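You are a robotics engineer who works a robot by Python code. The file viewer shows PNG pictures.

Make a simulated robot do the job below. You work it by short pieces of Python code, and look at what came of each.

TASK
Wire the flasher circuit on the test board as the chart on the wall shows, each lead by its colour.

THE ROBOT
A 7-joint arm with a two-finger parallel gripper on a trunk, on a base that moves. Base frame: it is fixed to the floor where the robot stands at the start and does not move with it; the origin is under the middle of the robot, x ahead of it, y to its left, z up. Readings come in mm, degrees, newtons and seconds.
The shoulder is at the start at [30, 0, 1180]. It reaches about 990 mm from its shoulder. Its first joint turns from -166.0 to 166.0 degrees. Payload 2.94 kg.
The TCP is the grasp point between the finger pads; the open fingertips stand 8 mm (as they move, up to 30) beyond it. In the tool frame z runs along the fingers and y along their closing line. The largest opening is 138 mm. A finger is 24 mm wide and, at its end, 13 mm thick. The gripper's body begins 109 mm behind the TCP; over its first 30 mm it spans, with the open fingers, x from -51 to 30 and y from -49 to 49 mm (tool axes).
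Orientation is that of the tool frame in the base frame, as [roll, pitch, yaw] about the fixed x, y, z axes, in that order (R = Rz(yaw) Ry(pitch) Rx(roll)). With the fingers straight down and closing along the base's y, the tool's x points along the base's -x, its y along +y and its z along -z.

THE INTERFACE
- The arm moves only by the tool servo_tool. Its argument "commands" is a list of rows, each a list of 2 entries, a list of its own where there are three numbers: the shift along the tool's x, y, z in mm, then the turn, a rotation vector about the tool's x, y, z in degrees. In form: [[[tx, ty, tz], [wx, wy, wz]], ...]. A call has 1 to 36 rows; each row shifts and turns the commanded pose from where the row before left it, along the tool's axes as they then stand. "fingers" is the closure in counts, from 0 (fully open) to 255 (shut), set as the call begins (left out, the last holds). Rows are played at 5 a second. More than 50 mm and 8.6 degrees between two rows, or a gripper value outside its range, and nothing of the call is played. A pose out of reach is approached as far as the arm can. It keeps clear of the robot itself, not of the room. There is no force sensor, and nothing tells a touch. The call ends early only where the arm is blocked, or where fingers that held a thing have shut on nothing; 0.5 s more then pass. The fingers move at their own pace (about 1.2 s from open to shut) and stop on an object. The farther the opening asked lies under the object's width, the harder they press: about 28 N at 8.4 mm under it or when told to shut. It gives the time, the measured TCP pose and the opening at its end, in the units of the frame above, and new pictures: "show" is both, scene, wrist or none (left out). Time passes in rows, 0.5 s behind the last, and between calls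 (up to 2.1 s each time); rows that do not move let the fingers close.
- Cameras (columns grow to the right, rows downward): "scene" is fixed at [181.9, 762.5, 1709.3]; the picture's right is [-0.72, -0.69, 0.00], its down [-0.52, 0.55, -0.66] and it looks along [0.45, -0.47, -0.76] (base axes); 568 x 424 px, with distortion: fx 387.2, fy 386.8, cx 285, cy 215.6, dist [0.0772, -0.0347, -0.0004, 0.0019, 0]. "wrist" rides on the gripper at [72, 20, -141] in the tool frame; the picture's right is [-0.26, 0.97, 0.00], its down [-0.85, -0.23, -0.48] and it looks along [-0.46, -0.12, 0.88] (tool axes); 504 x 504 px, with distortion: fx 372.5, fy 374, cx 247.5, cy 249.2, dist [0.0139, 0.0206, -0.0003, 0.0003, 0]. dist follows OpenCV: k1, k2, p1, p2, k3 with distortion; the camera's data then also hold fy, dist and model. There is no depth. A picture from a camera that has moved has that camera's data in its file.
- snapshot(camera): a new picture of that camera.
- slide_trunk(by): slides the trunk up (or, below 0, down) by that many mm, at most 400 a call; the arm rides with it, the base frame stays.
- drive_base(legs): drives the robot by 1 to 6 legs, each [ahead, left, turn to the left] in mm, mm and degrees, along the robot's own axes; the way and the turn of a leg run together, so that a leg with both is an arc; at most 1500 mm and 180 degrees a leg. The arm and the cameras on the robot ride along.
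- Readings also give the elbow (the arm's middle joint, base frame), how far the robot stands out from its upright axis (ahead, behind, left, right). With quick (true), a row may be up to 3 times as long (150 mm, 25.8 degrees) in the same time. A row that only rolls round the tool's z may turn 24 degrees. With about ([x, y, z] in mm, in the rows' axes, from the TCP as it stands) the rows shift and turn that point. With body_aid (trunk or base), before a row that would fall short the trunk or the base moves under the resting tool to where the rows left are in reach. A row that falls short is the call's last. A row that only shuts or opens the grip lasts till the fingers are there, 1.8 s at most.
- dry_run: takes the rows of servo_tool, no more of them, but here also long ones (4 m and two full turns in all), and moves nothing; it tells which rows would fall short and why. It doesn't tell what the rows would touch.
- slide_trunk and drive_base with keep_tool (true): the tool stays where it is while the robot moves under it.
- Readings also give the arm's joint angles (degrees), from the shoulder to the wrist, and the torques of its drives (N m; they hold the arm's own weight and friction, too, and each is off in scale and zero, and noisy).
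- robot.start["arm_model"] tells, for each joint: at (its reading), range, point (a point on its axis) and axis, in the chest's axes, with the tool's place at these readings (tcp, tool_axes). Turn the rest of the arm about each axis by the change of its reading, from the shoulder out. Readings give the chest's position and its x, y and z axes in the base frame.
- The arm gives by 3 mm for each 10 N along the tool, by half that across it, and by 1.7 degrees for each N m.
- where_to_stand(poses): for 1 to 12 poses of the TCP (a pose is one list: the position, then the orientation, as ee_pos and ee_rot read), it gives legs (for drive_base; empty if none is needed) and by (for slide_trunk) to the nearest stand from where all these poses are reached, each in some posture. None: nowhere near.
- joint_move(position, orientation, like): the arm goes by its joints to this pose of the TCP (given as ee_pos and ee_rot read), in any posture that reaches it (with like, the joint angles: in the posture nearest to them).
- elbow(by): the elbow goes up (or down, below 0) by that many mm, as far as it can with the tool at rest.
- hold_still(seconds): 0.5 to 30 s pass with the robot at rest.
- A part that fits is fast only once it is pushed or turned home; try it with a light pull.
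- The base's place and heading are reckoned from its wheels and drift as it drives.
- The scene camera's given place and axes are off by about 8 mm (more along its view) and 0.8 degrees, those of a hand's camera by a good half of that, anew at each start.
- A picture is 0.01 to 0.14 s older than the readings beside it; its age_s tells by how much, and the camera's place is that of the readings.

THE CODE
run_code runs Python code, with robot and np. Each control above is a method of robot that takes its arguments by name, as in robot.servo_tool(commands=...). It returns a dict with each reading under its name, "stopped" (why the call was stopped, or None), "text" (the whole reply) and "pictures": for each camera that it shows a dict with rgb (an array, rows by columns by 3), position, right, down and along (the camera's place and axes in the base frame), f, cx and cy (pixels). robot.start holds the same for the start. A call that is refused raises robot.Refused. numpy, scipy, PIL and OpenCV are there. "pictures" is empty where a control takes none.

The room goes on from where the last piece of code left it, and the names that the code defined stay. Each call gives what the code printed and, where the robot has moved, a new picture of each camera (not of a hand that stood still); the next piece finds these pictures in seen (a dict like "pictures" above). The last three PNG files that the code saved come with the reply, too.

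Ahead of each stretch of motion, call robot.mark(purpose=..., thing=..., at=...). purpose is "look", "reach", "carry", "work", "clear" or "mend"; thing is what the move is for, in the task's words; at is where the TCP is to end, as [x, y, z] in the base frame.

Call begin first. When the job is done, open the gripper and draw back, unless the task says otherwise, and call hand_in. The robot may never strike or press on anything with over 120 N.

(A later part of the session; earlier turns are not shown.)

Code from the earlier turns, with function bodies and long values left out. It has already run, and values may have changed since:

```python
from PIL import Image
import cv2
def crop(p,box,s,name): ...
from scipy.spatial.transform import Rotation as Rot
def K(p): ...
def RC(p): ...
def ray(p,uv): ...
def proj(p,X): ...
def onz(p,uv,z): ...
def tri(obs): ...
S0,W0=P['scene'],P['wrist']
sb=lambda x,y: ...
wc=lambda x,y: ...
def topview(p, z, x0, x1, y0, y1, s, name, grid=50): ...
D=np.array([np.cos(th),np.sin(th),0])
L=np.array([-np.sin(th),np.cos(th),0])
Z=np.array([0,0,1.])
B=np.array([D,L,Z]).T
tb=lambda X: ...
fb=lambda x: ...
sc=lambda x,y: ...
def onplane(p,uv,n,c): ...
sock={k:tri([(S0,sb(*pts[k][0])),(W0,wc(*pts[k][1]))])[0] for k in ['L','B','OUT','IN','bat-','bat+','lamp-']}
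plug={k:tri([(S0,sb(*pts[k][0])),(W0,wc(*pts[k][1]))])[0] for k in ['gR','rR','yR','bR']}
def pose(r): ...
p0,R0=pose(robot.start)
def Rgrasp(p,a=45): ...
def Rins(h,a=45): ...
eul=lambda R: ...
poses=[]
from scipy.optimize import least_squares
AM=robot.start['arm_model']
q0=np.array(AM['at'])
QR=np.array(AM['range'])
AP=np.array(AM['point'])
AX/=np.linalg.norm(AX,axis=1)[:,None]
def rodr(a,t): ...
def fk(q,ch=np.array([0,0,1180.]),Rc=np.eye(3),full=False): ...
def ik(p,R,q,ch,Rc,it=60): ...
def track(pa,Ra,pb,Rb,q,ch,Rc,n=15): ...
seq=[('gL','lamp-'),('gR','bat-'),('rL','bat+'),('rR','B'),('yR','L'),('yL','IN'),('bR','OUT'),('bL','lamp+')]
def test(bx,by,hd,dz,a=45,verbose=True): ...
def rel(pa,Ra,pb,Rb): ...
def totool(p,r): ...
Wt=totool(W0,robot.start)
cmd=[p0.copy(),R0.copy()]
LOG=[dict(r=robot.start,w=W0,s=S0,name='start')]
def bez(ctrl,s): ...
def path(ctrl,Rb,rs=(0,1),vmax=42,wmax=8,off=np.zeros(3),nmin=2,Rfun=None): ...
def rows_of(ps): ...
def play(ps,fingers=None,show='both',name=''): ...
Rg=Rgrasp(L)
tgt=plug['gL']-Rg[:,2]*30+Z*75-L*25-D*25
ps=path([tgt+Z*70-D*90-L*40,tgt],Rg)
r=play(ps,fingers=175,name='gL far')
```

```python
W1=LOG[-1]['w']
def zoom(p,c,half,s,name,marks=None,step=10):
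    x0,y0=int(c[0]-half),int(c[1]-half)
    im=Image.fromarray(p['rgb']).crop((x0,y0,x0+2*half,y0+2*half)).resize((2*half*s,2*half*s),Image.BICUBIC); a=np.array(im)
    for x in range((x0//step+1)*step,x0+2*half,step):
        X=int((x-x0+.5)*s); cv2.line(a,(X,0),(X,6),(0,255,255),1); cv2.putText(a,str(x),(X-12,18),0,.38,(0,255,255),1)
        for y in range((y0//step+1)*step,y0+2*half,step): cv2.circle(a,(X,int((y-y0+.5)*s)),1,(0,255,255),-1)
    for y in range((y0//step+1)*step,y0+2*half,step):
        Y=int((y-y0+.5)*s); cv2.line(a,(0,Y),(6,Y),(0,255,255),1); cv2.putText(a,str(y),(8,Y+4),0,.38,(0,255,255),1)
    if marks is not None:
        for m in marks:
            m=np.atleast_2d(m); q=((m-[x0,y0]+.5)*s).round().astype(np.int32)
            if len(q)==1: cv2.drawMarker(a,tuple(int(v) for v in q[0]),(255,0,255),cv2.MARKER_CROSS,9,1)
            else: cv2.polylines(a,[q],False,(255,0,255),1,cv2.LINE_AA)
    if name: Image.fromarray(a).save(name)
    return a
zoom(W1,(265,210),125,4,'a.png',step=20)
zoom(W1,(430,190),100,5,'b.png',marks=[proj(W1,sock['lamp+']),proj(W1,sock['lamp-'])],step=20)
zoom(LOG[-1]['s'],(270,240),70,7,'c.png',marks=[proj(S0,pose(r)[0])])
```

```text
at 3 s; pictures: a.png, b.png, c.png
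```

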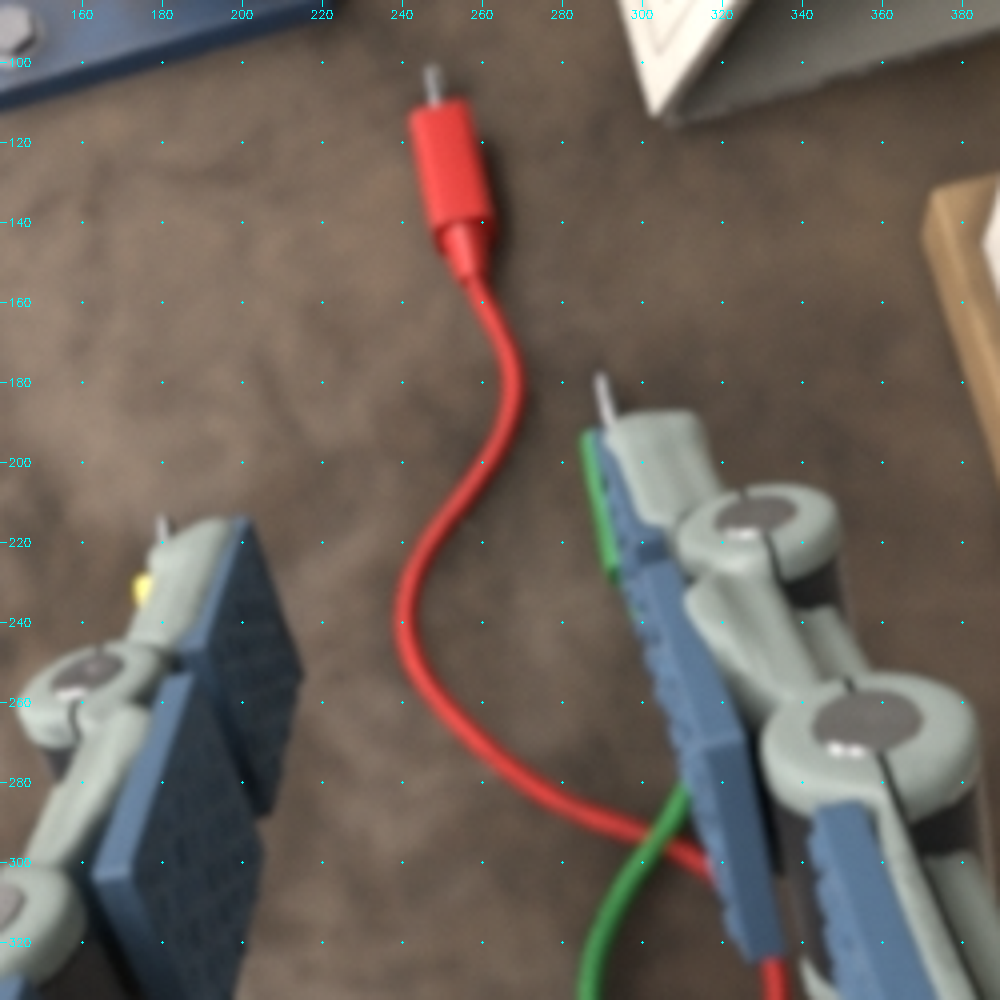

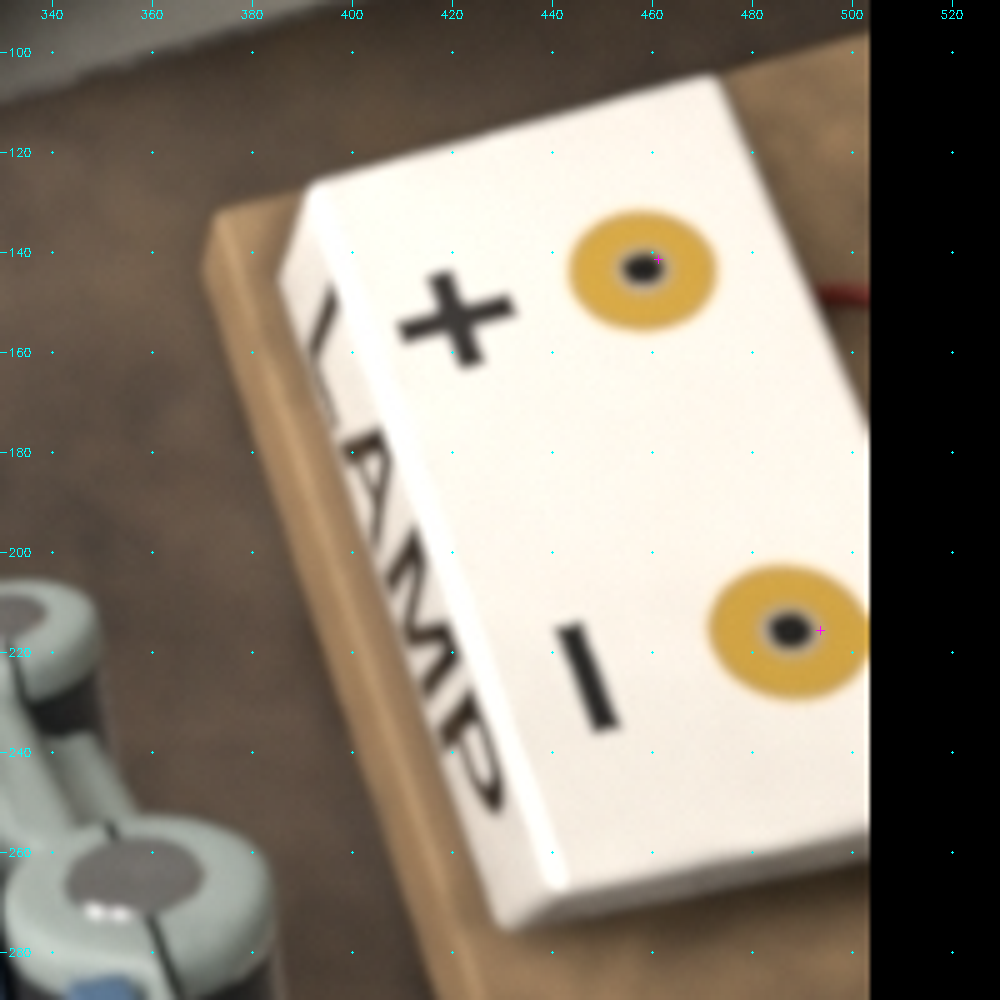

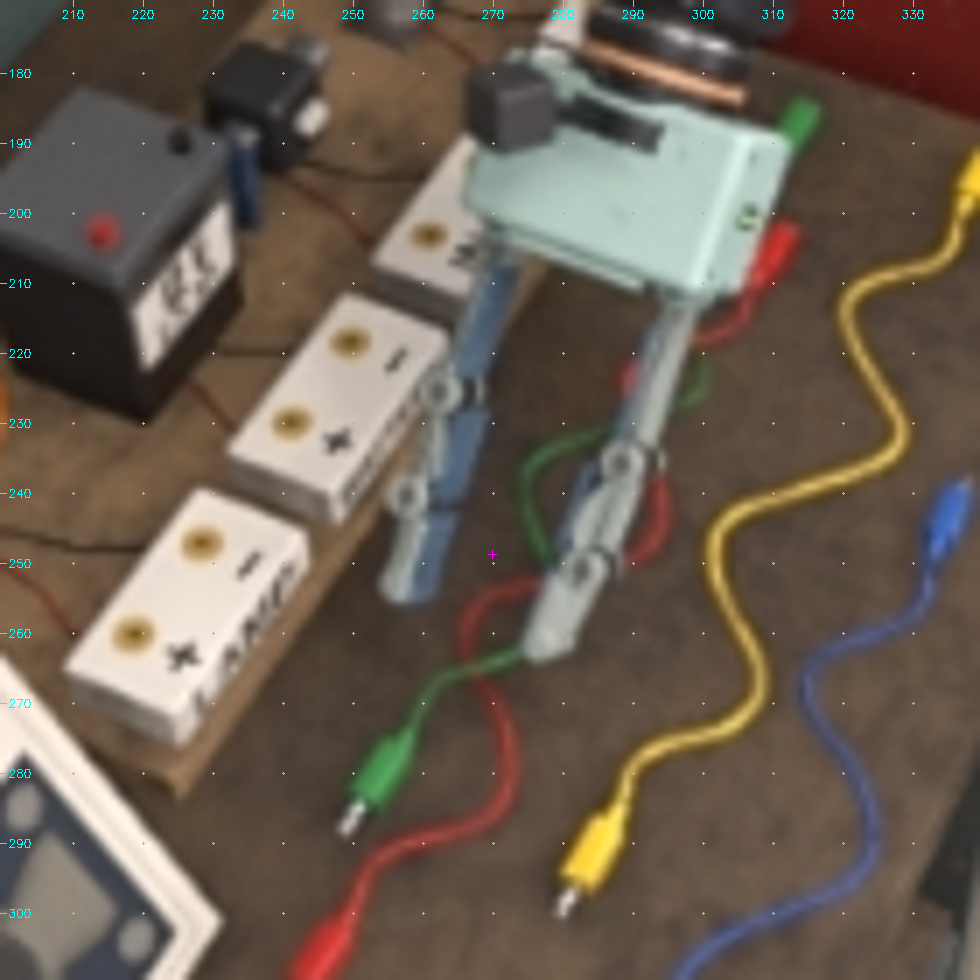

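```python
Wt=totool(W1,LOG[-1]['r']); print(Wt['position'],RC(Wt).round(4).tolist())
ey=np.array([0,1.,0]);ex=np.array([1.,0,0]);ez=Z
for uv,y in[((201.5,213.5),-21.6),((215.5,253),-21.6),((188,247),-21.6),((207,287),-21.6),((171,303),-21.6)]:
    print(onplane(Wt,uv,ey,y),onplane(Wt,uv,ex,11),onplane(Wt,uv,ex,-11))
print(onplane(Wt,(288.5,192),ex,11),onplane(Wt,(315,270),ex,11))
print('lamp+',*tri([(S0,sb(196,483)),(W1,(458.1,143.4))]))
print('lamp-',*tri([(W0,wc(934,484)),(W1,(487.6,215.8))]),*tri([(S0,sb(235,431)),(W1,(487.6,215.8))]))
print('gtip',*tri([(S0,(248.8,288.3)),(W1,(289.5,178))]))
for uv in[(247.3,101),(242,114),(256.5,110.5),(247.5,143),(263,139),(257.5,154),(289.5,178),(285,193),(292,229)]: print(uv,tb(onz(W1,uv,829)))
```

```text
[  70.45   18.48 -140.97] [[-0.2615, -0.85, -0.4573], [0.9653, -0.2305, -0.1235], [-0.0004, -0.4737, 0.8807]]
[  8.01 -21.6   27.15] [ 11.   -19.68  19.09] [-11.   -33.8   78.32]
[-14.66 -21.6   27.14] [ 11.    -9.52 -23.55] [-11.   -19.87  19.9 ]
[ 10.91 -21.6  -12.84] [ 11.   -21.54 -13.03] [-11.   -36.35  34.32]
[-11.49 -21.6   -8.4 ] [ 11.   -10.6  -44.79] [-11.   -21.36  -9.19]
[ 11.05 -21.6  -49.18] [ 11.   -21.64 -49.09] [-11.   -36.48 -15.09]
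[11.   21.45 18.11] [ 11.    22.62 -48.95]
lamp+ [708.32 461.87 859.21] [0.87, 0.87]
lamp- [717.67 413.49 866.89] [0.09, 0.09] [721.4  416.67 859.87] [0.9, 0.9]
gtip [605.8  453.47 827.55] [0.48, 0.48]
(247.3, 101) [694.82 330.02 829.  ]
(242, 114) [688.57 319.89 829.  ]
(256.5, 110.5) [700.13 319.26 829.  ]
(247.5, 143) [687.92 293.7  829.  ]
(263, 139) [700.01 293.42 829.  ]
(257.5, 154) [693.47 282.32 829.  ]
(289.5, 178) [712.13 256.5  829.  ]
(285, 193) [706.47 246.   829.  ]
(292, 229) [705.29 218.38 829.  ]
at 3 s; pictures: none, as the robot has not moved
```

```python
OFF=np.array([-12.,0,28])
g=fb([711.5,225,823]); 
tgt=g+Z*25-L*8-Rg@OFF
r=play(path([tgt+Z*15,tgt],Rg,vmax=25),fingers=195,name='gL near')
W2=LOG[-1]['w']
for e in LOG[1:]:
    c=e['cmd']; print(c[1].T@(e['w']['position']-c[0]), (c[1].T@RC(e['w'])).round(4).tolist(), tb(fk(e['r']['joint angles'],e['r']['chest position'])[0]-c[0]))
zoom(W2,(250,240),100,5,'a.png')
```

```text
gL near 4 rows; stopped None | bench tcp [711.38 204.79 874.9 ] err [-0.12 -0.89 -1.38] rot err [ 0.1   0.07 -0.09] width 32.1 q [-20.3, 80.7, -5.0, 38.2, 54.4, 70.2, 68.8] chest [-0.5, 0.7, 1180.2]
[  71.68   17.72 -141.28] [[-0.2634, -0.8496, -0.4571], [0.9647, -0.2331, -0.1227], [-0.0023, -0.4733, 0.8809]] [-1.38  1.67  1.21]
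[  69.45   22.24 -141.57] [[-0.2644, -0.8494, -0.4568], [0.9645, -0.2331, -0.1247], [-0.0006, -0.4735, 0.8808]] [ 0.74 -0.85 -2.19]
at 4 s; pictures: scene, wrist, a.png
```

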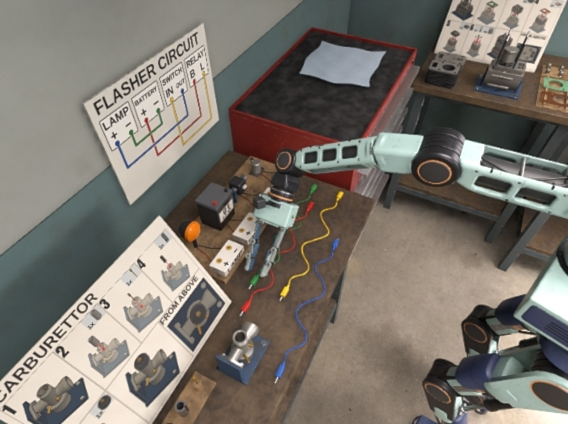

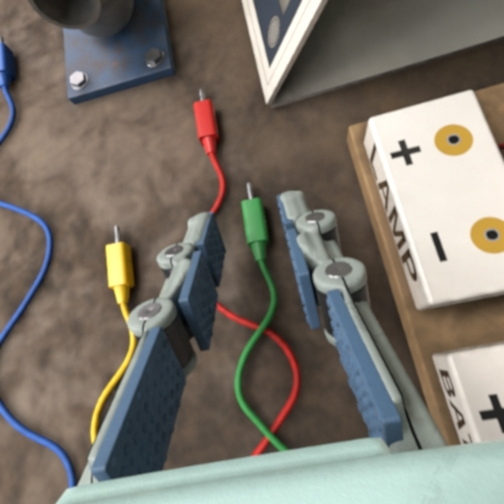

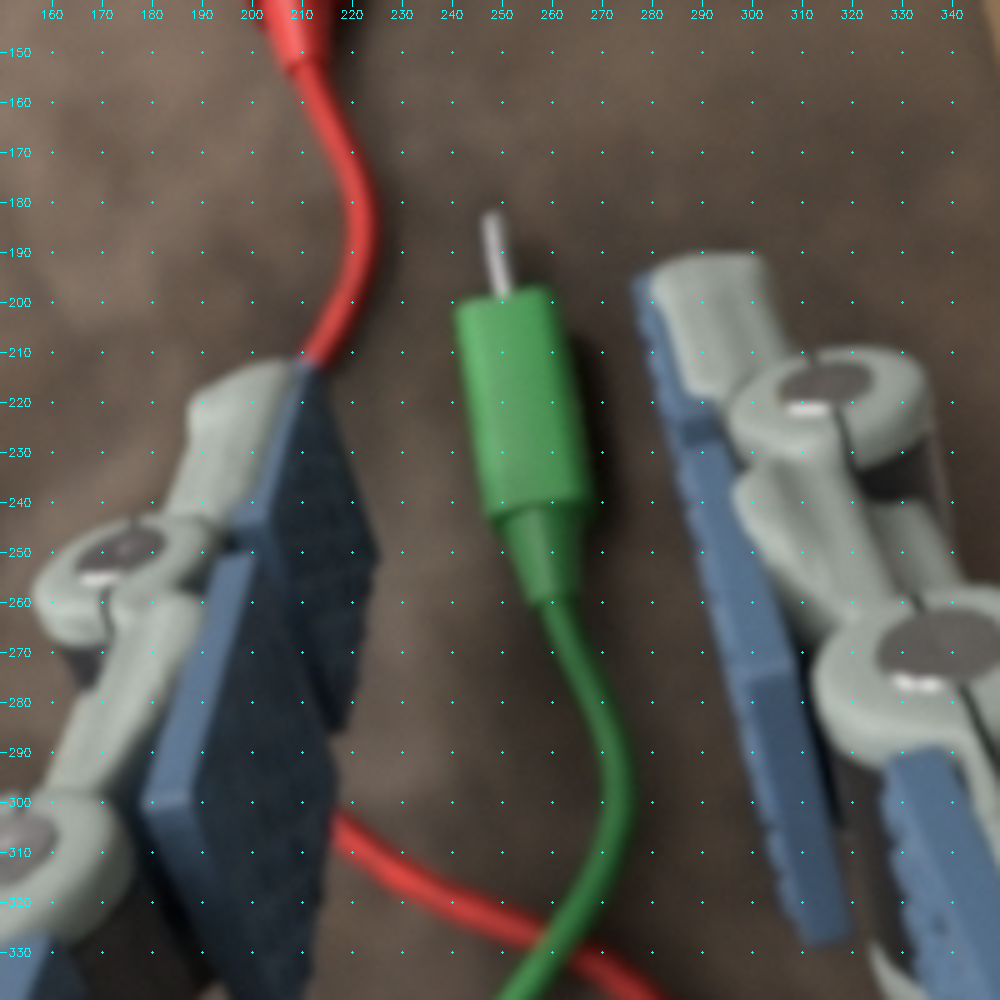

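```python
def cam(base,pos,Rc):
    q=dict(base); q['position']=np.array(pos); q['right'],q['down'],q['along']=Rc.T; return q
def pj(p,X):
    c=(np.atleast_2d(X)-p['position'])@RC(p); n=c[:,:2]/c[:,2:]; r2=(n**2).sum(1); k1,k2,p1,p2,_=p['dist']; f=1+k1*r2+k2*r2**2
    u=n[:,0]*f+2*p1*n[:,0]*n[:,1]+p2*(r2+2*n[:,0]**2); v=n[:,1]*f+p1*(r2+2*n[:,1]**2)+2*p2*n[:,0]*n[:,1]
    return np.stack([u*p['f']+p['cx'],v*p['fy']+p['cy']],1)
def patch(p,X,half,s,e1=None,e2=None):
    e1=-D if e1 is None else e1; e2=-L if e2 is None else e2
    g=np.arange(-half*s,half*s+1)/s; A,Bq=np.meshgrid(g,g,indexing='ij')
    uv=pj(p,X+A.reshape(-1,1)*e1+Bq.reshape(-1,1)*e2).astype('f')
    return cv2.remap(p['rgb'],uv[:,0].reshape(A.shape),uv[:,1].reshape(A.shape),cv2.INTER_CUBIC),g
def findsock(p,X,dbg=False):
    """centre of the brass ring by a circle fit to its outer edge"""
    X=np.array(X,float); uv=pj(p,X)[0]
    if not(5<uv[0]<p['rgb'].shape[1]-5 and 5<uv[1]<p['rgb'].shape[0]-5): return None
    im,g=patch(p,X,17,4); f=im.astype(float); yel=((f[...,0]-f[...,2])/(f[...,0]+10)>.3)&(f[...,0]>110)&(f[...,1]>.6*f[...,0])
    n,lab,st,ce=cv2.connectedComponentsWithStats(yel.astype('u1'))
    if n<2: return None
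    i=1+np.argmax(st[1:,4]/(1+(np.linalg.norm(ce[1:]-68,axis=1)/25)**4)); X=X-D*(ce[i][1]/4-17)-L*(ce[i][0]/4-17)
    for it in range(3):
        an=np.linspace(0,2*np.pi,72,endpoint=False); rr=np.arange(4.5,12.5,.1)
        Q=X+(np.cos(an)[:,None,None]*D+np.sin(an)[:,None,None]*L)*rr[None,:,None]
        uv=pj(p,Q.reshape(-1,3)).astype('f'); pr=cv2.remap(p['rgb'].astype('f'),uv[:,0].reshape(72,-1),uv[:,1].reshape(72,-1),cv2.INTER_LINEAR)
        E=[]
        for a,v in zip(an,pr):
            b=v[:,2]; j0=np.argmin(b[:25]); j1=45+np.argmax(b[45:]); lo,hi=b[j0],b[j1]
            if hi-lo<50 or v[j1,0]<130 or v[j1,0]<v[j1,2]-8 or v[j0,0]-v[j0,2]<45: continue
            j=j0+np.argmax(b[j0:]>(lo+hi)/2); r_=rr[j]-.1*(b[j]-(lo+hi)/2)/(b[j]-b[j-1]+1e-9); E.append([r_*np.cos(a),r_*np.sin(a)])
        if len(E)<30: return None
        E=np.array(E); s=least_squares(lambda x:np.linalg.norm(E-x[:2],axis=1)-x[2],[0,0,8.],loss='cauchy',f_scale=.15); X=X+D*s.x[0]+L*s.x[1]
    if dbg: print('  n',len(E),'r',round(s.x[2],2),'mad',round(np.median(abs(s.fun)),3))
    if np.median(abs(s.fun))>.35 or not 6.5<s.x[2]<10: return None
    return pj(p,X)[0]
for n,p in(('S0',S0),('W0',W0),('W1',W1),('W2',W2)):
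    for k in sock:
        u=findsock(p,sock[k],True)
        if u is not None: print(n,k,u,u-pj(p,sock[k])[0])
a=[zoom(W1,(175,85),50,5,None),zoom(W2,(117,70),50,5,None)]
b=[zoom(S0,(245,345),50,5,None),zoom(W2,(240,120),50,5,None)]
Image.fromarray(np.vstack([np.hstack(a),np.hstack(b)])).save('a.png')
```

```text
n 72 r 7.62 mad 0.087
S0 L [285.19 170.1 ] [-0.18 -0.35]
  n 72 r 7.66 mad 0.2
S0 B [278.34 179.33] [ 0.2  -0.32]
  n 72 r 7.71 mad 0.145
S0 OUT [268.43 193.05] [-0.2  -0.15]
  n 72 r 7.6 mad 0.095
S0 IN [260.8 203.2] [-0.1  -0.07]
  n 72 r 7.81 mad 0.079
S0 bat- [249.63 218.47] [0.01 0.09]
  n 72 r 7.74 mad 0.085
S0 bat+ [241.24 230.04] [0.12 0.17]
  n 72 r 7.81 mad 0.066
S0 lamp- [228.41 247.3 ] [0.14 0.24]
  n 72 r 7.76 mad 0.064
S0 lamp+ [218.61 260.28] [-0.02 -0.1 ]
  n 72 r 7.57 mad 0.05
W0 L [245.83 414.6 ] [ 0.4  -0.72]
  n 72 r 7.63 mad 0.066
W0 B [270.49 404.5 ] [-0.01 -0.39]
  n 72 r 7.6 mad 0.054
W0 OUT [307.14 389.22] [ 0.17 -0.25]
  n 72 r 7.67 mad 0.044
W0 IN [334.38 378.17] [ 0.11 -0.14]
  n 72 r 7.64 mad 0.059
W0 bat- [375.01 361.52] [ 0.01 -0.16]
  n 72 r 7.64 mad 0.048
W0 bat+ [405.39 349.18] [0.05 0.19]
  n 72 r 7.73 mad 0.047
W0 lamp- [451.03 330.77] [0.01 0.4 ]
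  n 34 r 7.74 mad 0.057
W0 lamp+ [485.3  317.04] [-0.28  1.2 ]
  n 59 r 7.78 mad 0.018
W1 lamp- [487.26 215.89] [-6.24  0.44]
  n 72 r 7.77 mad 0.019
W1 lamp+ [457.92 143.69] [-3.21  2.32]
  n 47 r 7.82 mad 0.013
W2 lamp- [491.17 234.61] [-0.46 -2.09]
  n 72 r 7.83 mad 0.012
W2 lamp+ [452.97 139.48] [3.07 0.52]
at 4 s; pictures: a.png
```

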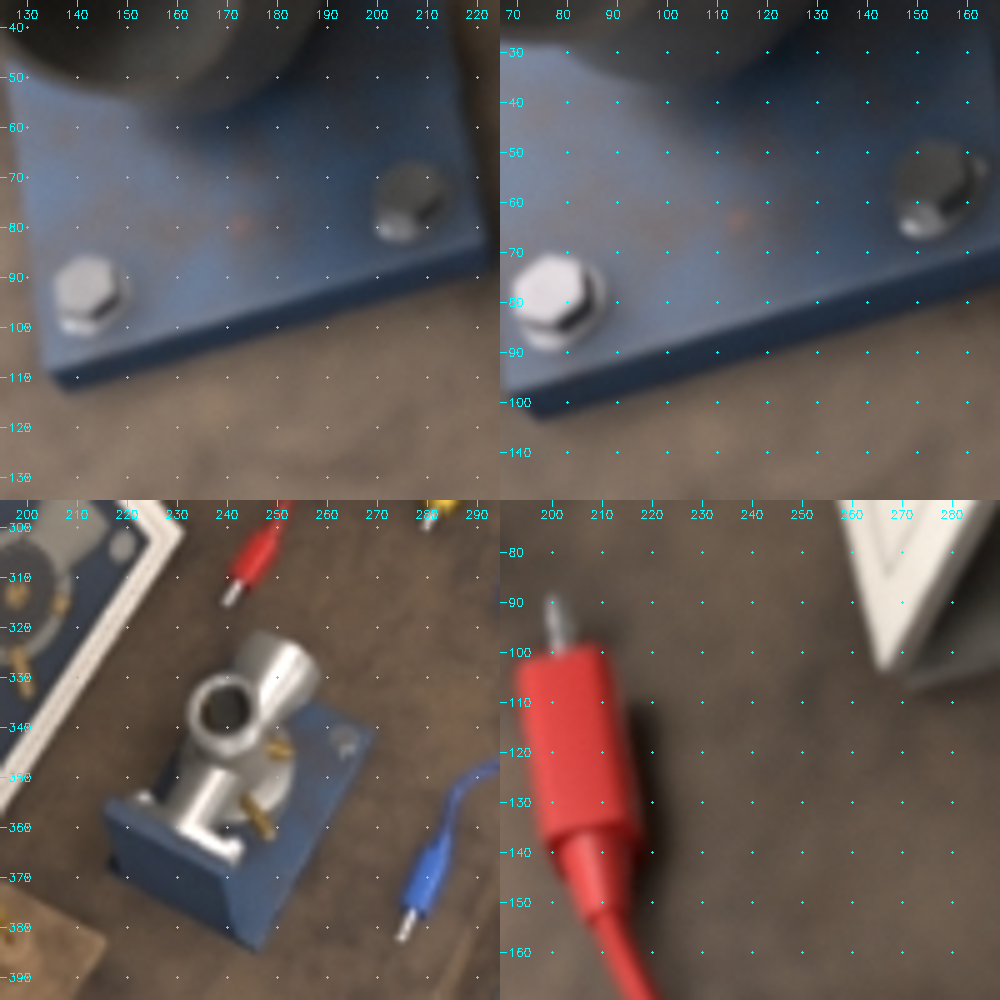

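```python
HE0=(np.array([72,20,-141.]),Rot.from_matrix(np.array([[-0.2615,-0.85,-0.4573],[0.9653,-0.2305,-0.1235],[0,-0.4745,0.8803]])).as_matrix())
SC0=(np.array(S0['position']),Rot.from_matrix(RC(S0)).as_matrix())
rv=lambda v:Rot.from_rotvec(v,degrees=True).as_matrix()
def prior(i):
    e=LOG[i]; p,R=pose(e['r'])
    if 'cmd' in e and not e.get('touch'):
        p=(p+e['cmd'][0])/2; R=Rot.from_matrix([R,e['cmd'][1]]).mean().as_matrix()
    return p,R
EST=dict(he=np.zeros(6),sc=np.zeros(6),zt=823.,row=np.array([813,-157.6,859.5,0,47.7,115.]),dv={},X={})
SN=['L','B','OUT','IN','bat-','bat+','lamp-','lamp+']
def sockpos(k,row=None):
    row=EST['row'] if row is None else row; i=SN.index(k); s=(i//2)*row[5]+(i%2)*row[4]
    return fb([row[0]+s*np.radians(row[3]),row[1]+s,row[2]])
def toolpose(i,E=None):
    E=E or EST; i=i%len(LOG); p,R=prior(i); dv=E['dv'].get(i,np.zeros(6)); return p+dv[:3],rv(dv[3:])@R
def HE(E=None):
    E=E or EST; return HE0[0]+E['he'][:3],rv(E['he'][3:])@HE0[1]
def view(i,E=None):
    E=E or EST
    if i=='S': return cam(S0,SC0[0]+E['sc'][:3],rv(E['sc'][3:])@SC0[1])
    p,R=toolpose(i,E); t,Rc=HE(E); return cam(LOG[i]['w'],p+R@t,R@Rc)
def sview(i=-1):
    v=view('S'); v['rgb']=LOG[i]['s']['rgb']; return v
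def tview(i=-1): return cam(LOG[i]['w'],*HE())
OBS=[]  # view, name, uv, sigma
def addsocks(i,skip=()):
    if i!='S': i=i%len(LOG)
    OBS[:]=[o for o in OBS if not(o[0]==i and o[1] in SN)]; got=[]
    for k in SN:
        if k in skip: continue
        u=findsock(view(i),sockpos(k))
        if u is not None: OBS.append((i,k,u,.2)); got.append(k)
    print('view',i,got)
for i in('S',0,1,2): addsocks(i)
def addpt(name,d,sig=.6):
    OBS[:]=[o for o in OBS if o[1]!=name]
    for i,uv in d.items(): OBS.append((i,name,np.array(uv,float),sig))
    EST['X'][name]=tri([(view(i),uv) for i,uv in d.items()])[0]
addpt('bolt1',{1:(141.8,92),2:(76.3,77.5),'S':(263.3,342.5)})
addpt('bolt2',{1:(207.3,72.5),2:(153,54.7)})
addpt('rust',{1:(172.5,79.7),2:(114.3,63.6)})
addpt('foot',{1:(303.5,113.5),2:(266,103.8),'S':(231.2,301.3)},.8)
addpt('gtip',{1:(289.5,178),2:(247.6,182),'S':(248.8,288.5)})
addpt('rtip',{1:(247.3,100.8),2:(199.9,88.6),'S':(239.5,315.6)})
def tmask(im):
    f=cv2.GaussianBlur(im.astype('f'),(0,0),1)+1; r,g,b=f[...,0],f[...,1],f[...,2]
    m=(r/b>1.15)&(r/b<1.65)&(r/g>1.06)&(r/g<1.35)&(r>45)&(r<175)
    return cv2.erode(m.astype('u1'),np.ones((9,9),'u1'),borderValue=1)>0
def hp(im,m):
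    g=np.log(im.astype('f').mean(2)+1); m=m.astype('f')
    bl=lambda s:cv2.GaussianBlur(g*m,(0,0),s)/(cv2.GaussianBlur(m,(0,0),s)+1e-4)
    return (bl(1.3)-bl(6))*m
def match(a,b,X,h=20,sr=7):
    A,_=patch(a,X,h+sr,1); Bq,_=patch(b,X,h+sr,1); ma,mb=tmask(A),tmask(Bq); A=hp(A,ma);Bq=hp(Bq,mb)
    A=A[sr:-sr,sr:-sr]; ma=ma[sr:-sr,sr:-sr].astype('f'); mb=mb.astype('f'); cc=lambda x,y:cv2.matchTemplate(x,y,cv2.TM_CCORR)
    n=cc(mb,ma)
    if n.min()<500: return None
    c=cc(Bq,A)/np.sqrt(cc(Bq**2,ma)*cc(mb,A**2)+1e-12); i,j=np.unravel_index(c.argmax(),c.shape)
    if c.max()<.72 or not(0<i<2*sr and 0<j<2*sr): return None
    gx=(c[i+1,j]-c[i-1,j])/2; gy=(c[i,j+1]-c[i,j-1])/2; H=np.array([[c[i+1,j]+c[i-1,j]-2*c[i,j],(c[i+1,j+1]+c[i-1,j-1]-c[i+1,j-1]-c[i-1,j+1])/4],[0,c[i,j+1]+c[i,j-1]-2*c[i,j]]]);H[1,0]=H[0,1]
    o=-np.linalg.solve(H,[gx,gy])
    if abs(o).max()>1: return None
    return X-D*(i+o[0]-sr)-L*(j+o[1]-sr),c.max()
def addtable(ref,others,ds=np.arange(535,770,30),ls=np.arange(-170,400,30)):
    vr=view(ref); vo={i:view(i) for i in others}; cnt={i:0 for i in others}
    OBS[:]=[o for o in OBS if not o[1].startswith(f'T{ref}_')]
    for d in ds:
        for l in ls:
            X=fb([d,l,EST['zt']]); nm=f'T{ref}_{d}_{l}'; got=[]
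            u=pj(vr,X)[0]
            if not(0<u[0]<504 and 0<u[1]<480): continue
            for i in others:
                u2=pj(vo[i],X)[0]
                if not(0<u2[0]<504 and 0<u2[1]<480): continue
                m=match(vr,vo[i],X)
                if m: got.append((i,nm,pj(vo[i],m[0])[0],.5)); cnt[i]+=1
            if got: OBS.extend(got+[(ref,nm,u,.5)])
    print('table matches',ref,cnt)
EXTRA=[]
def adjust(verbose=True):
    vs=sorted({o[0] for o in OBS if o[0]!='S'}); xs=list(EST['X']); pri={i:prior(i) for i in vs}
    x0=np.r_[EST['he'],EST['sc'],EST['zt'],EST['row'],np.ravel([EST['dv'].get(i,np.zeros(6)) for i in vs]),np.ravel([EST['X'][k] for k in xs])]
    def unpack(x):
        n=19+6*len(vs); return dict(he=x[:6],sc=x[6:12],zt=x[12],row=x[13:19],dv={i:x[19+6*j:25+6*j] for j,i in enumerate(vs)},X={k:x[n+3*j:n+3*j+3] for j,k in enumerate(xs)})
    isref=lambda o:o[1].startswith(f'T{o[0]}_')
    refs={i:[o for o in OBS if o[0]==i and isref(o)] for i in vs}; refs={i:([o[1] for o in v],np.c_[cv2.undistortPoints(np.array([[o[2] for o in v]],float),K(W0),np.array(W0['dist'])).reshape(-1,2),np.ones(len(v))]) for i,v in refs.items() if v}
    by={i:[o for o in OBS if o[0]==i and not isref(o)] for i in vs+['S']}; by={i:([o[1] for o in v],np.array([o[2] for o in v]),np.array([o[3] for o in v])) for i,v in by.items() if v}
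    def res(x,rep=False):
        E=unpack(x); t,Rc=HE(E); V={'S':view('S',E)}
        for i in vs:
            R=rv(E['dv'][i][3:])@pri[i][1]; V[i]=cam(W0,pri[i][0]+E['dv'][i][:3]+R@t,R@Rc)
        X=dict(E['X']); X.update({k:sockpos(k,E['row']) for k in SN})
        for i,(nm,n) in refs.items():
            d=n@RC(V[i]).T; o=V[i]['position']; X.update(zip(nm,o+d*((E['zt']-o[2])/d[:,2:])))
        out=[E['he']/[3,3,3,.4,.4,.4],E['sc']/[8,8,8,.6,.6,.6]]+[E['dv'][i]/[.6,.6,.6,.1,.1,.1] for i in vs]
        for i,(nm,uv,sg) in by.items():
            e=(pj(V[i],np.array([X[k] for k in nm]))-uv)/sg[:,None]
            if rep: print(' view',i,'n',len(nm),'rms/sig',np.sqrt((e**2).mean()).round(2),E['dv'].get(i,''))
            e=e.ravel(); out.append(np.sign(e)*np.sqrt(4*np.log1p(e**2/4)))
        for f in EXTRA: out.append(f(E))
        return np.concatenate(out)
    s=least_squares(res,x0,x_scale='jac',max_nfev=25); EST.update(unpack(s.x))
    if verbose: res(s.x,True)
    sd=np.sqrt(np.diag(np.linalg.inv(s.jac.T@s.jac)))
    print('he',EST['he'],'+-',sd[:6],'sc',EST['sc']); print('zt',round(EST['zt'],2),sd[12].round(2),'row',EST['row'],sd[13:19])
adjust()
addtable(2,[0,1,'S']); addtable(0,['S'],ls=np.arange(-170,150,30)); adjust()
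```

```text
view S ['L', 'B', 'OUT', 'IN', 'bat-', 'bat+', 'lamp-', 'lamp+']
view 0 ['L', 'B', 'OUT', 'IN', 'bat-', 'bat+', 'lamp-', 'lamp+']
view 1 ['lamp-', 'lamp+']
view 2 ['lamp-', 'lamp+']
 view 0 n 8 rms/sig 0.22 [ 0.02  0.06 -0.04  0.01  0.01 -0.01]
 view 1 n 8 rms/sig 0.26 [-0.51  0.15  0.5   0.04  0.05  0.03]
 view 2 n 8 rms/sig 0.23 [ 0.49 -0.22 -0.44 -0.04 -0.05  0.  ]
 view S n 12 rms/sig 0.31 
Traceback (most recent call last):
  File "code12", line 107, in <module>
    adjust()
    ~~~~~~^^
  File "code12", line 105, in adjust
    sd=np.sqrt(np.diag(np.linalg.inv(s.jac.T@s.jac)))
                       ~~~~~~~~~~~~~^^^^^^^^^^^^^^^
numpy.linalg.LinAlgError: Singular matrix
at 4 s; pictures: none, as the robot has not moved
```

```python
addtable(2,[0,1,'S']); addtable(0,['S'],ls=np.arange(-170,150,30)); adjust()
for k,v in EST['X'].items(): print(k,tb(v))
for i,w,c in((1,43.2,[(201.5,213.5),(215.5,253),(288.5,192)]),(2,32.1,[(213,211.5),(225.5,251),(276,194.5)])):
    T=tview(i); print(onplane(T,c[0],ey,-w/2),onplane(T,c[1],ey,-w/2),[ (onplane(T,c[0],ez,z),onplane(T,c[2],ez,z)) for z in (28,)])
topview(view(2),EST['zt']+10,560,680,370,490,8,'a.png',grid=10)
```

```text
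table matches 2 {0: 0, 1: 0, 'S': 0}
table matches 0 {'S': 0}
 view 0 n 8 rms/sig 0.22 [ 0.02  0.06 -0.04  0.01  0.01 -0.01]
 view 1 n 8 rms/sig 0.26 [-0.51  0.15  0.5   0.04  0.05  0.03]
 view 2 n 8 rms/sig 0.23 [ 0.49 -0.22 -0.44 -0.04 -0.05  0.  ]
 view S n 12 rms/sig 0.31 
Traceback (most recent call last):
  File "code13", line 2, in <module>
    addtable(2,[0,1,'S']); addtable(0,['S'],ls=np.arange(-170,150,30)); adjust()
                                                                        ~~~~~~^^
  File "code12", line 105, in adjust
    sd=np.sqrt(np.diag(np.linalg.inv(s.jac.T@s.jac)))
                       ~~~~~~~~~~~~~^^^^^^^^^^^^^^^
numpy.linalg.LinAlgError: Singular matrix
at 4 s; pictures: none, as the robot has not moved
```

```python
print(EST['he'],EST['sc'],EST['row'])
for k,v in EST['X'].items(): print(k,tb(v))
rowsim=[]
for i in(2,1,0,'S'):
    A,_=patch(view(i),fb([650,220,823]),160,1); m=tmask(A); h=np.clip(hp(A,m)*2500+128,0,255).astype('u1')
    rowsim.append(np.vstack([A,np.dstack([h]*3)]))
Image.fromarray(np.hstack(rowsim)).save('a.png')
```

```text
[-0.58  0.24 -0.8   0.24  0.06 -0.19] [ 1.16  1.8  -1.6   0.13  0.03 -0.15] [ 812.44 -153.77  857.21    0.14   47.37  114.6 ]
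bolt1 [608.99 369.78 828.96]
bolt2 [667.92 365.85 832.35]
rust [636.12 376.47 824.85]
foot [734.52 310.53 823.4 ]
gtip [712.9  260.07 824.16]
rtip [694.38 335.04 824.8 ]
at 4 s; pictures: a.png
```

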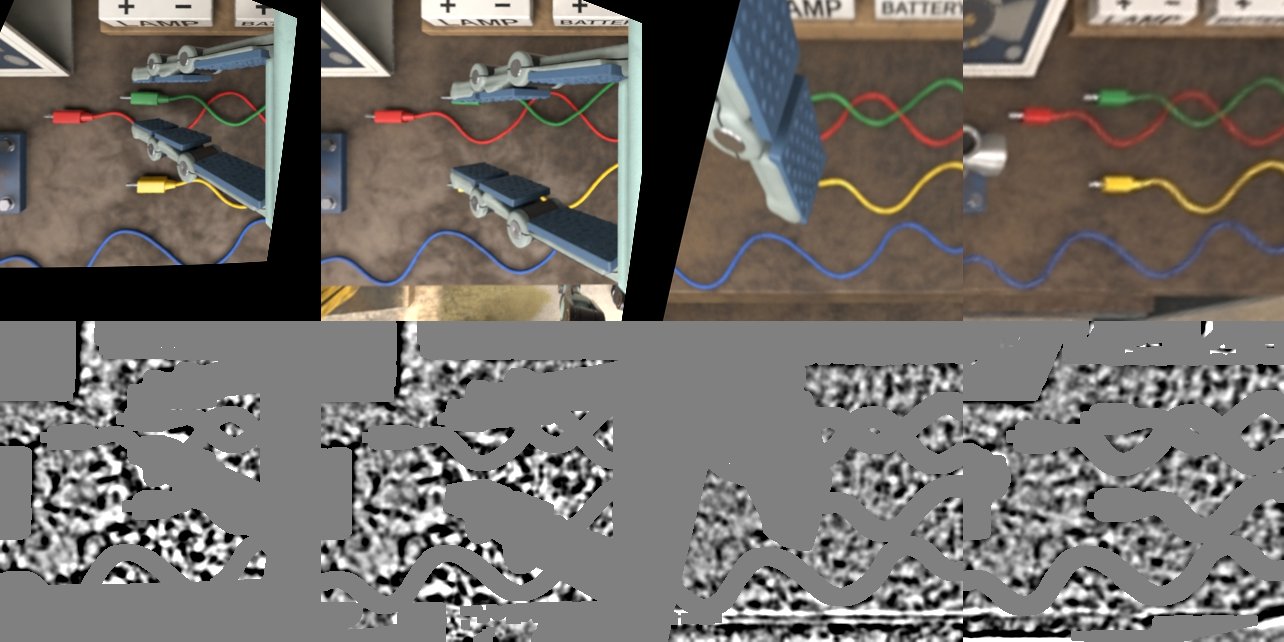

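```python
print(EST['zt']); EST['zt']=820.
addtable(2,[0,1,'S']); addtable(0,['S'],ls=np.arange(-170,150,30)); adjust()
for k,v in EST['X'].items(): print(k,tb(v))
for i,w,c in((1,43.2,[(201.5,213.5),(215.5,253),(288.5,192)]),(2,32.1,[(213,211.5),(225.5,251),(276,194.5)])):
    T=tview(i); print(onplane(T,c[0],ey,-w/2),onplane(T,c[1],ey,-w/2),[ (onplane(T,c[0],ez,z),onplane(T,c[2],ez,z)) for z in (28,)])
def btop(v,c,half,s,name=None,step=10,marks=()):
    c=np.array(c,float); a,g=patch(v,fb(c),half,s); a=np.ascontiguousarray(a)
    px=lambda d,l:(int(round((c[1]-l+half)*s)),int(round((c[0]-d+half)*s)))
    dd=np.arange(np.ceil((c[0]-half)/step)*step,c[0]+half,step); ll=np.arange(np.ceil((c[1]-half)/step)*step,c[1]+half,step)
    for d in dd:
        cv2.putText(a,str(int(d)),(2,px(d,0)[1]+4),0,.38,(0,255,255),1)
        for l in ll: cv2.circle(a,px(d,l),1,(0,255,255),-1)
    for l in ll: cv2.putText(a,str(int(l)),(px(0,l)[0]-12,12),0,.38,(0,255,255),1)
    for m in marks:
        q=np.array([px(*x[:2]) for x in np.atleast_2d(m)],np.int32)
        if len(q)==1: cv2.drawMarker(a,tuple(int(v) for v in q[0]),(255,0,255),cv2.MARKER_CROSS,9,1)
        else: cv2.polylines(a,[q],False,(255,0,255),1,cv2.LINE_AA)
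    if name: Image.fromarray(a).save(name)
    return a
zt=EST['zt']
Image.fromarray(np.vstack([np.hstack([btop(view(2),[712,235,zt+9],35,8),btop(view(2),[625,230,zt+9],35,8)]),np.hstack([btop(view(2),[693,310,zt+9],35,8),btop(view('S'),[712,235,zt+9],35,8)])])).save('a.png')
```

```text
20298.637968104475
table matches 2 {0: 10, 1: 24, 'S': 20}
table matches 0 {'S': 36}
 view 0 n 18 rms/sig 0.39 [-0.    0.12 -0.28 -0.01 -0.05  0.07]
 view 1 n 32 rms/sig 0.3 [-0.6   0.17  0.79  0.05  0.06 -0.01]
 view 2 n 8 rms/sig 0.31 [ 0.61 -0.31 -0.54 -0.04  0.01 -0.04]
 view S n 68 rms/sig 0.28 
he [ 1.97  2.07  0.11  0.22 -0.2  -0.03] +- [1.52 1.7  2.44 0.13 0.13 0.2 ] sc [-0.99  5.03  5.49  0.18  0.11 -0.02]
zt 817.18 2.54 row [ 814.97 -154.24  856.29    0.13   47.68  115.31] [2.1  1.5  2.58 0.24 0.22 0.33]
bolt1 [610.28 372.92 828.07]
bolt2 [669.73 368.49 831.68]
rust [637.82 379.15 824.26]
foot [736.48 313.06 822.23]
gtip [714.56 262.31 823.25]
rtip [696.12 337.78 823.73]
[  6.3  -21.6   38.92] [-18.03 -21.6   38.86] [(array([ 10.41, -18.95,  28.  ]), array([10.11, 24.57, 28.  ]))]
[  4.73 -16.05  41.76] [-18.62 -16.05  39.56] [(array([  9.95, -13.18,  28.  ]), array([10.44, 18.55, 28.  ]))]
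at 4 s; pictures: a.png
```

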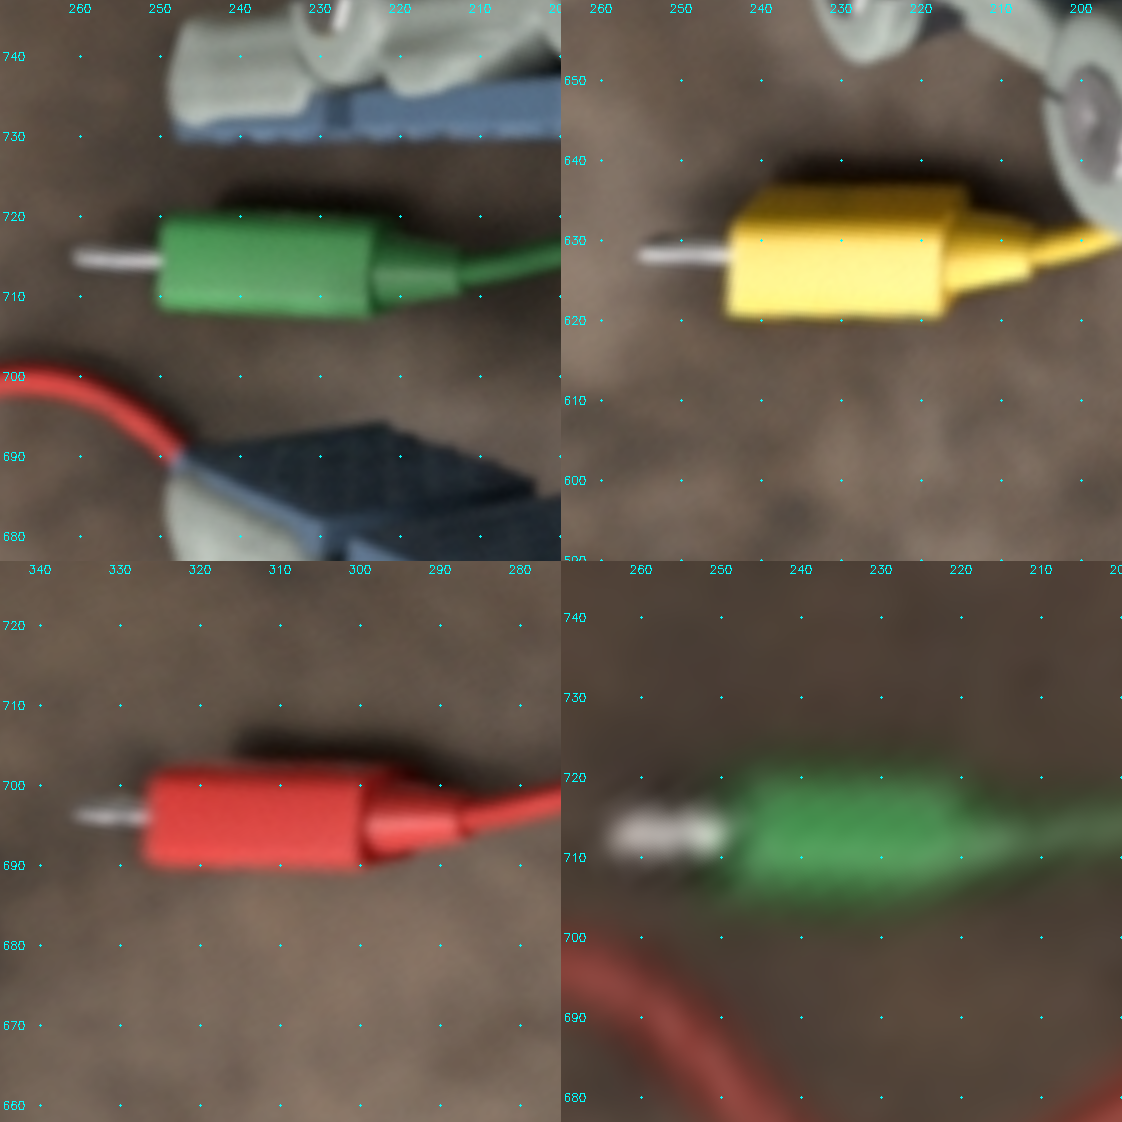

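```python
Image.fromarray(np.vstack([np.hstack([zoom(W0,(95,290),45,6,None),zoom(W0,(430,215),45,6,None)]),np.hstack([zoom(W2,(200,240),45,6,None),zoom(W2,(300,220),45,6,None)])])).save('a.png')
Image.fromarray(np.hstack([zoom(LOG[1]['s'],(268,250),25,10,None),zoom(LOG[2]['s'],(256,265),25,10,None)])).save('b.png')
```

```text
at 4 s; pictures: a.png, b.png
```

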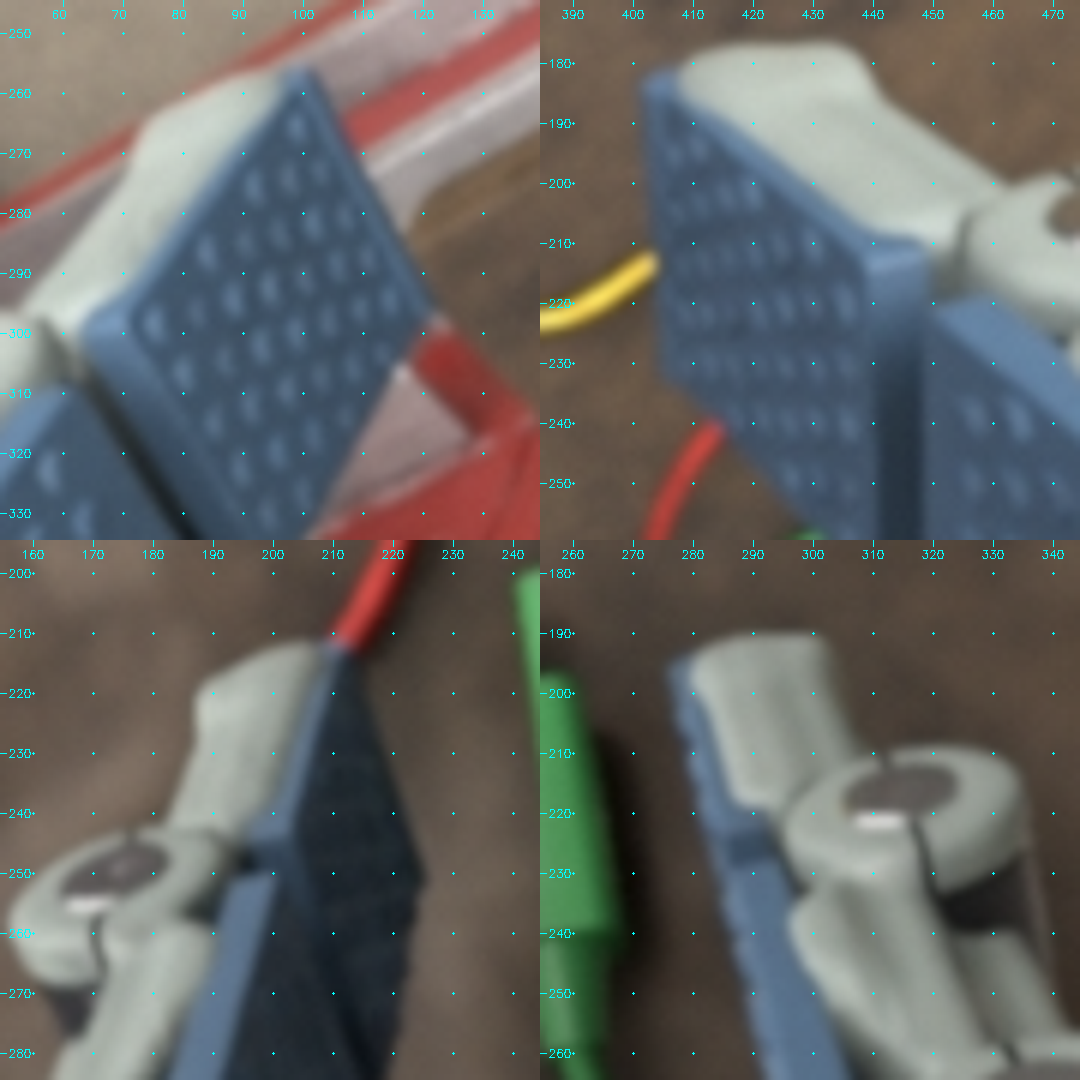

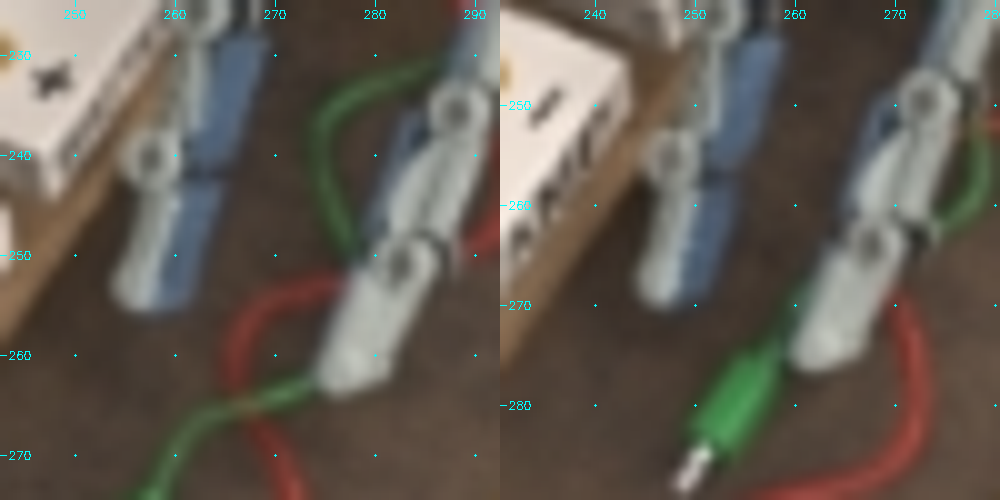

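```python
FP={'h1':(1,(161.5,254.5),(328.8,213.8),(282.3,251),(257.6,240.4)),'h2':(2,(173.5,249.5),(314.7,216),(267.4,263.8),(247.5,255.3))}
EST['X']['h1']=np.array([12,33,-10.]);EST['X']['h2']=np.array([12,28,-10.])
EST['X']['pad']=np.array([11,8.,28.]) # half width, open tip z, tip z at 32
mir=np.array([1,-1,1.])
def fing(E):
    T=cam(W0,*HE(E)); S=view('S',E); out=[]
    for k,(i,wl,wr,sl,sr) in FP.items():
        X=np.array([E['X'][k]*mir,E['X'][k]]); p,R=toolpose(i,E)
        out+= [((pj(T,X)-[wl,wr])/.6).ravel(),((pj(S,p+X@R.T)-[sl,sr])/.35).ravel()]
    h,zo,zc=E['X']['pad']
    X=[[h,-69,zo],[-h,-69,zo],[h,69,zo],[-h,69,zo],[h,-21.6,zc-1],[-h,-21.6,zc-1],[h,21.6,zc-1],[h,-16.1,zc],[-h,-16.1,zc],[h,16.1,zc]]
    U=[(101,255.5),(122,297),(401.3,182),(404.5,232),(201.5,213.5),(215.5,253),(288.5,192),(213,211.5),(225.5,251),(276,194.5)]
    out+=[((pj(T,np.array(X))-U)/1.).ravel(),[(h-11)/1,(zo-8)/.7,(zc-28.7)/1]]
    return np.concatenate(out)
EXTRA[:]=[fing]; adjust(); print(fing(EST))
for k,v in EST['X'].items(): print(k,v if k in('h1','h2','pad') else tb(v))
```

```text
view 0 n 18 rms/sig 0.37 [ 0.14  0.32 -0.03  0.02 -0.08  0.06]
 view 1 n 32 rms/sig 0.3 [-0.78  0.05  0.73  0.06  0.06 -0.01]
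 view 2 n 8 rms/sig 0.3 [ 0.66 -0.38 -0.76 -0.02  0.03 -0.02]
 view S n 68 rms/sig 0.27 
he [ 5.38 -0.42 -2.65  0.16 -0.33 -0.2 ] +- [0.43 0.33 0.69 0.1  0.11 0.1 ] sc [-5.05  3.69 11.24  0.23  0.1   0.12]
zt 820.25 0.91 row [ 814.1  -154.62  859.68    0.01   47.86  115.55] [1.18 0.91 1.01 0.15 0.19 0.27]
[ 0.06 -0.44  0.05  0.37  0.46 -0.49 -0.6   0.24 -0.23  0.55 -0.56 -0.24  0.1   0.31 -0.52 -0.01 -0.31  0.12 -0.19 -1.07  0.64 -0.28  0.89 -0.9   0.62  0.46
  0.72  1.08 -1.74  0.69 -0.21 -0.95  0.78 -0.19 -0.43  0.25  0.86 -0.42  0.48]
bolt1 [607.75 373.13 831.07]
bolt2 [667.32 368.8  834.85]
rust [635.36 379.35 827.37]
foot [734.34 313.5  825.43]
gtip [712.43 262.57 826.48]
rtip [693.83 338.16 826.89]
h1 [12.23 35.47 -6.92]
h2 [13.15 29.75 -7.39]
pad [11.86  7.7  29.18]
at 4 s; pictures: none, as the robot has not moved
```

```python
from scipy.ndimage import map_coordinates
OFF=np.array([-12.,0,30]); zt=EST['zt']
PL=dict(w=12.,l=26.,r=2.,pin=15.)
def colscore(rgb,c):
    f=rgb.astype('f')+8; r,g,b=f[...,0],f[...,1],f[...,2]
    return {'g':(g-(r+b)/2),'r':(r-(g+b)/2),'y':((r+g)/2-b),'b':(b-(r+g)/2)}[c]
def ring(w=None):
    w=w or PL['w']; r=PL['r']; o=[]
    for k,(a,b) in enumerate([(1,1),(-1,1),(-1,-1),(1,-1)]):
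        for t in np.linspace(0,np.pi/2,4)+k*np.pi/2: o.append([a*(w/2-r)+r*np.cos(t),b*(w/2-r)+r*np.sin(t)])
    return np.array(o)
def bodypts(o,Rp,w=None,l=None):  # plug frame: x along the pin, origin in the front face
    q=ring(w); l=l or PL['l']; return o+np.r_[np.c_[np.zeros(16),q],np.c_[np.full(16,-l),q]]@Rp.T
def hull(uv):
    from scipy.spatial import ConvexHull
    return ConvexHull(uv)
def plugmarks(v,o,Rp):
    uv=pj(v,bodypts(o,Rp)); h=uv[hull(uv).vertices]
    return [np.r_[h,h[:1]],pj(v,o+Rp[:,0]*PL['pin'])]
def edges(v,c,o,Rp,sr=4,step=1.5):
    sc_=colscore(v['rgb'],c); uv=pj(v,bodypts(o,Rp)); h=uv[hull(uv).vertices]; E=[]
    for a,b in zip(h,np.roll(h,-1,0)):
        ln=np.linalg.norm(b-a)
        if ln<2: continue
        t=(b-a)/ln; n=np.array([t[1],-t[0]])
        for s in np.arange(.5,ln,step):
            k=np.arange(-sr,sr+.01,.25); q=a+t*s+k[:,None]*n; pr=map_coordinates(sc_,[q[:,1],q[:,0]],order=1); g=-np.gradient(cv2.GaussianBlur(pr[None].astype('f'),(0,0),2.5,borderType=cv2.BORDER_REPLICATE)[0]); j=g.argmax()
            if 2<j<len(k)-3 and pr[:j].max()>25 and pr[j:].min()<max(.3*pr[:j].max(),0)+4: E.append(q[j])
    return np.array(E)
def hdist(v,pts3,E):
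    eq=hull(pj(v,pts3)).equations; return (E@eq[:,:2].T+eq[:,2]).max(1)
def lying(x):  # d, l of the front face, heading from D in degrees
    return fb([x[0],x[1],EST['zt']+PL['w']/2]),B@rv([0,0,x[2]])
def fitlying(v,c,x,free=False,srs=(7,4,3)):
    x=np.r_[x,[PL['w'],PL['l']] if free else []]
    for sr in srs:
        E=edges(v,c,*lying(x),sr=sr)
        s=least_squares(lambda x:hdist(v,bodypts(*lying(x),*(x[3:])),E),x,loss='cauchy',f_scale=.5); x=s.x
    print(c,x,'n',len(E),'mad',np.median(abs(s.fun)).round(2)); return x
v=view(2); ims=[]
for c,x in(('g',[712,248,88]),('y',[626,242,90]),('r',[694,323,90])):
    fitlying(v,c,x,True); x=fitlying(v,c,x); o,Rp=lying(x); ims.append(zoom(v,pj(v,o-Rp[:,0]*10)[0],48,5,None,marks=plugmarks(v,o,Rp)))
    if c=='g': xg=x
Image.fromarray(np.hstack(ims)).save('a.png')
```

```text
g [711.9  249.2   87.75  11.45  25.38] n 71 mad 0.04
g [711.75 249.09  88.89] n 71 mad 0.47
y [624.79 242.75  90.1   12.02  26.01] n 74 mad 0.2
y [624.78 242.77  90.11] n 74 mad 0.18
r [693.17 325.16  88.9   10.89  24.92] n 65 mad 0.11
r [693.25 324.7   90.57] n 66 mad 0.62
at 4 s; pictures: a.png
```

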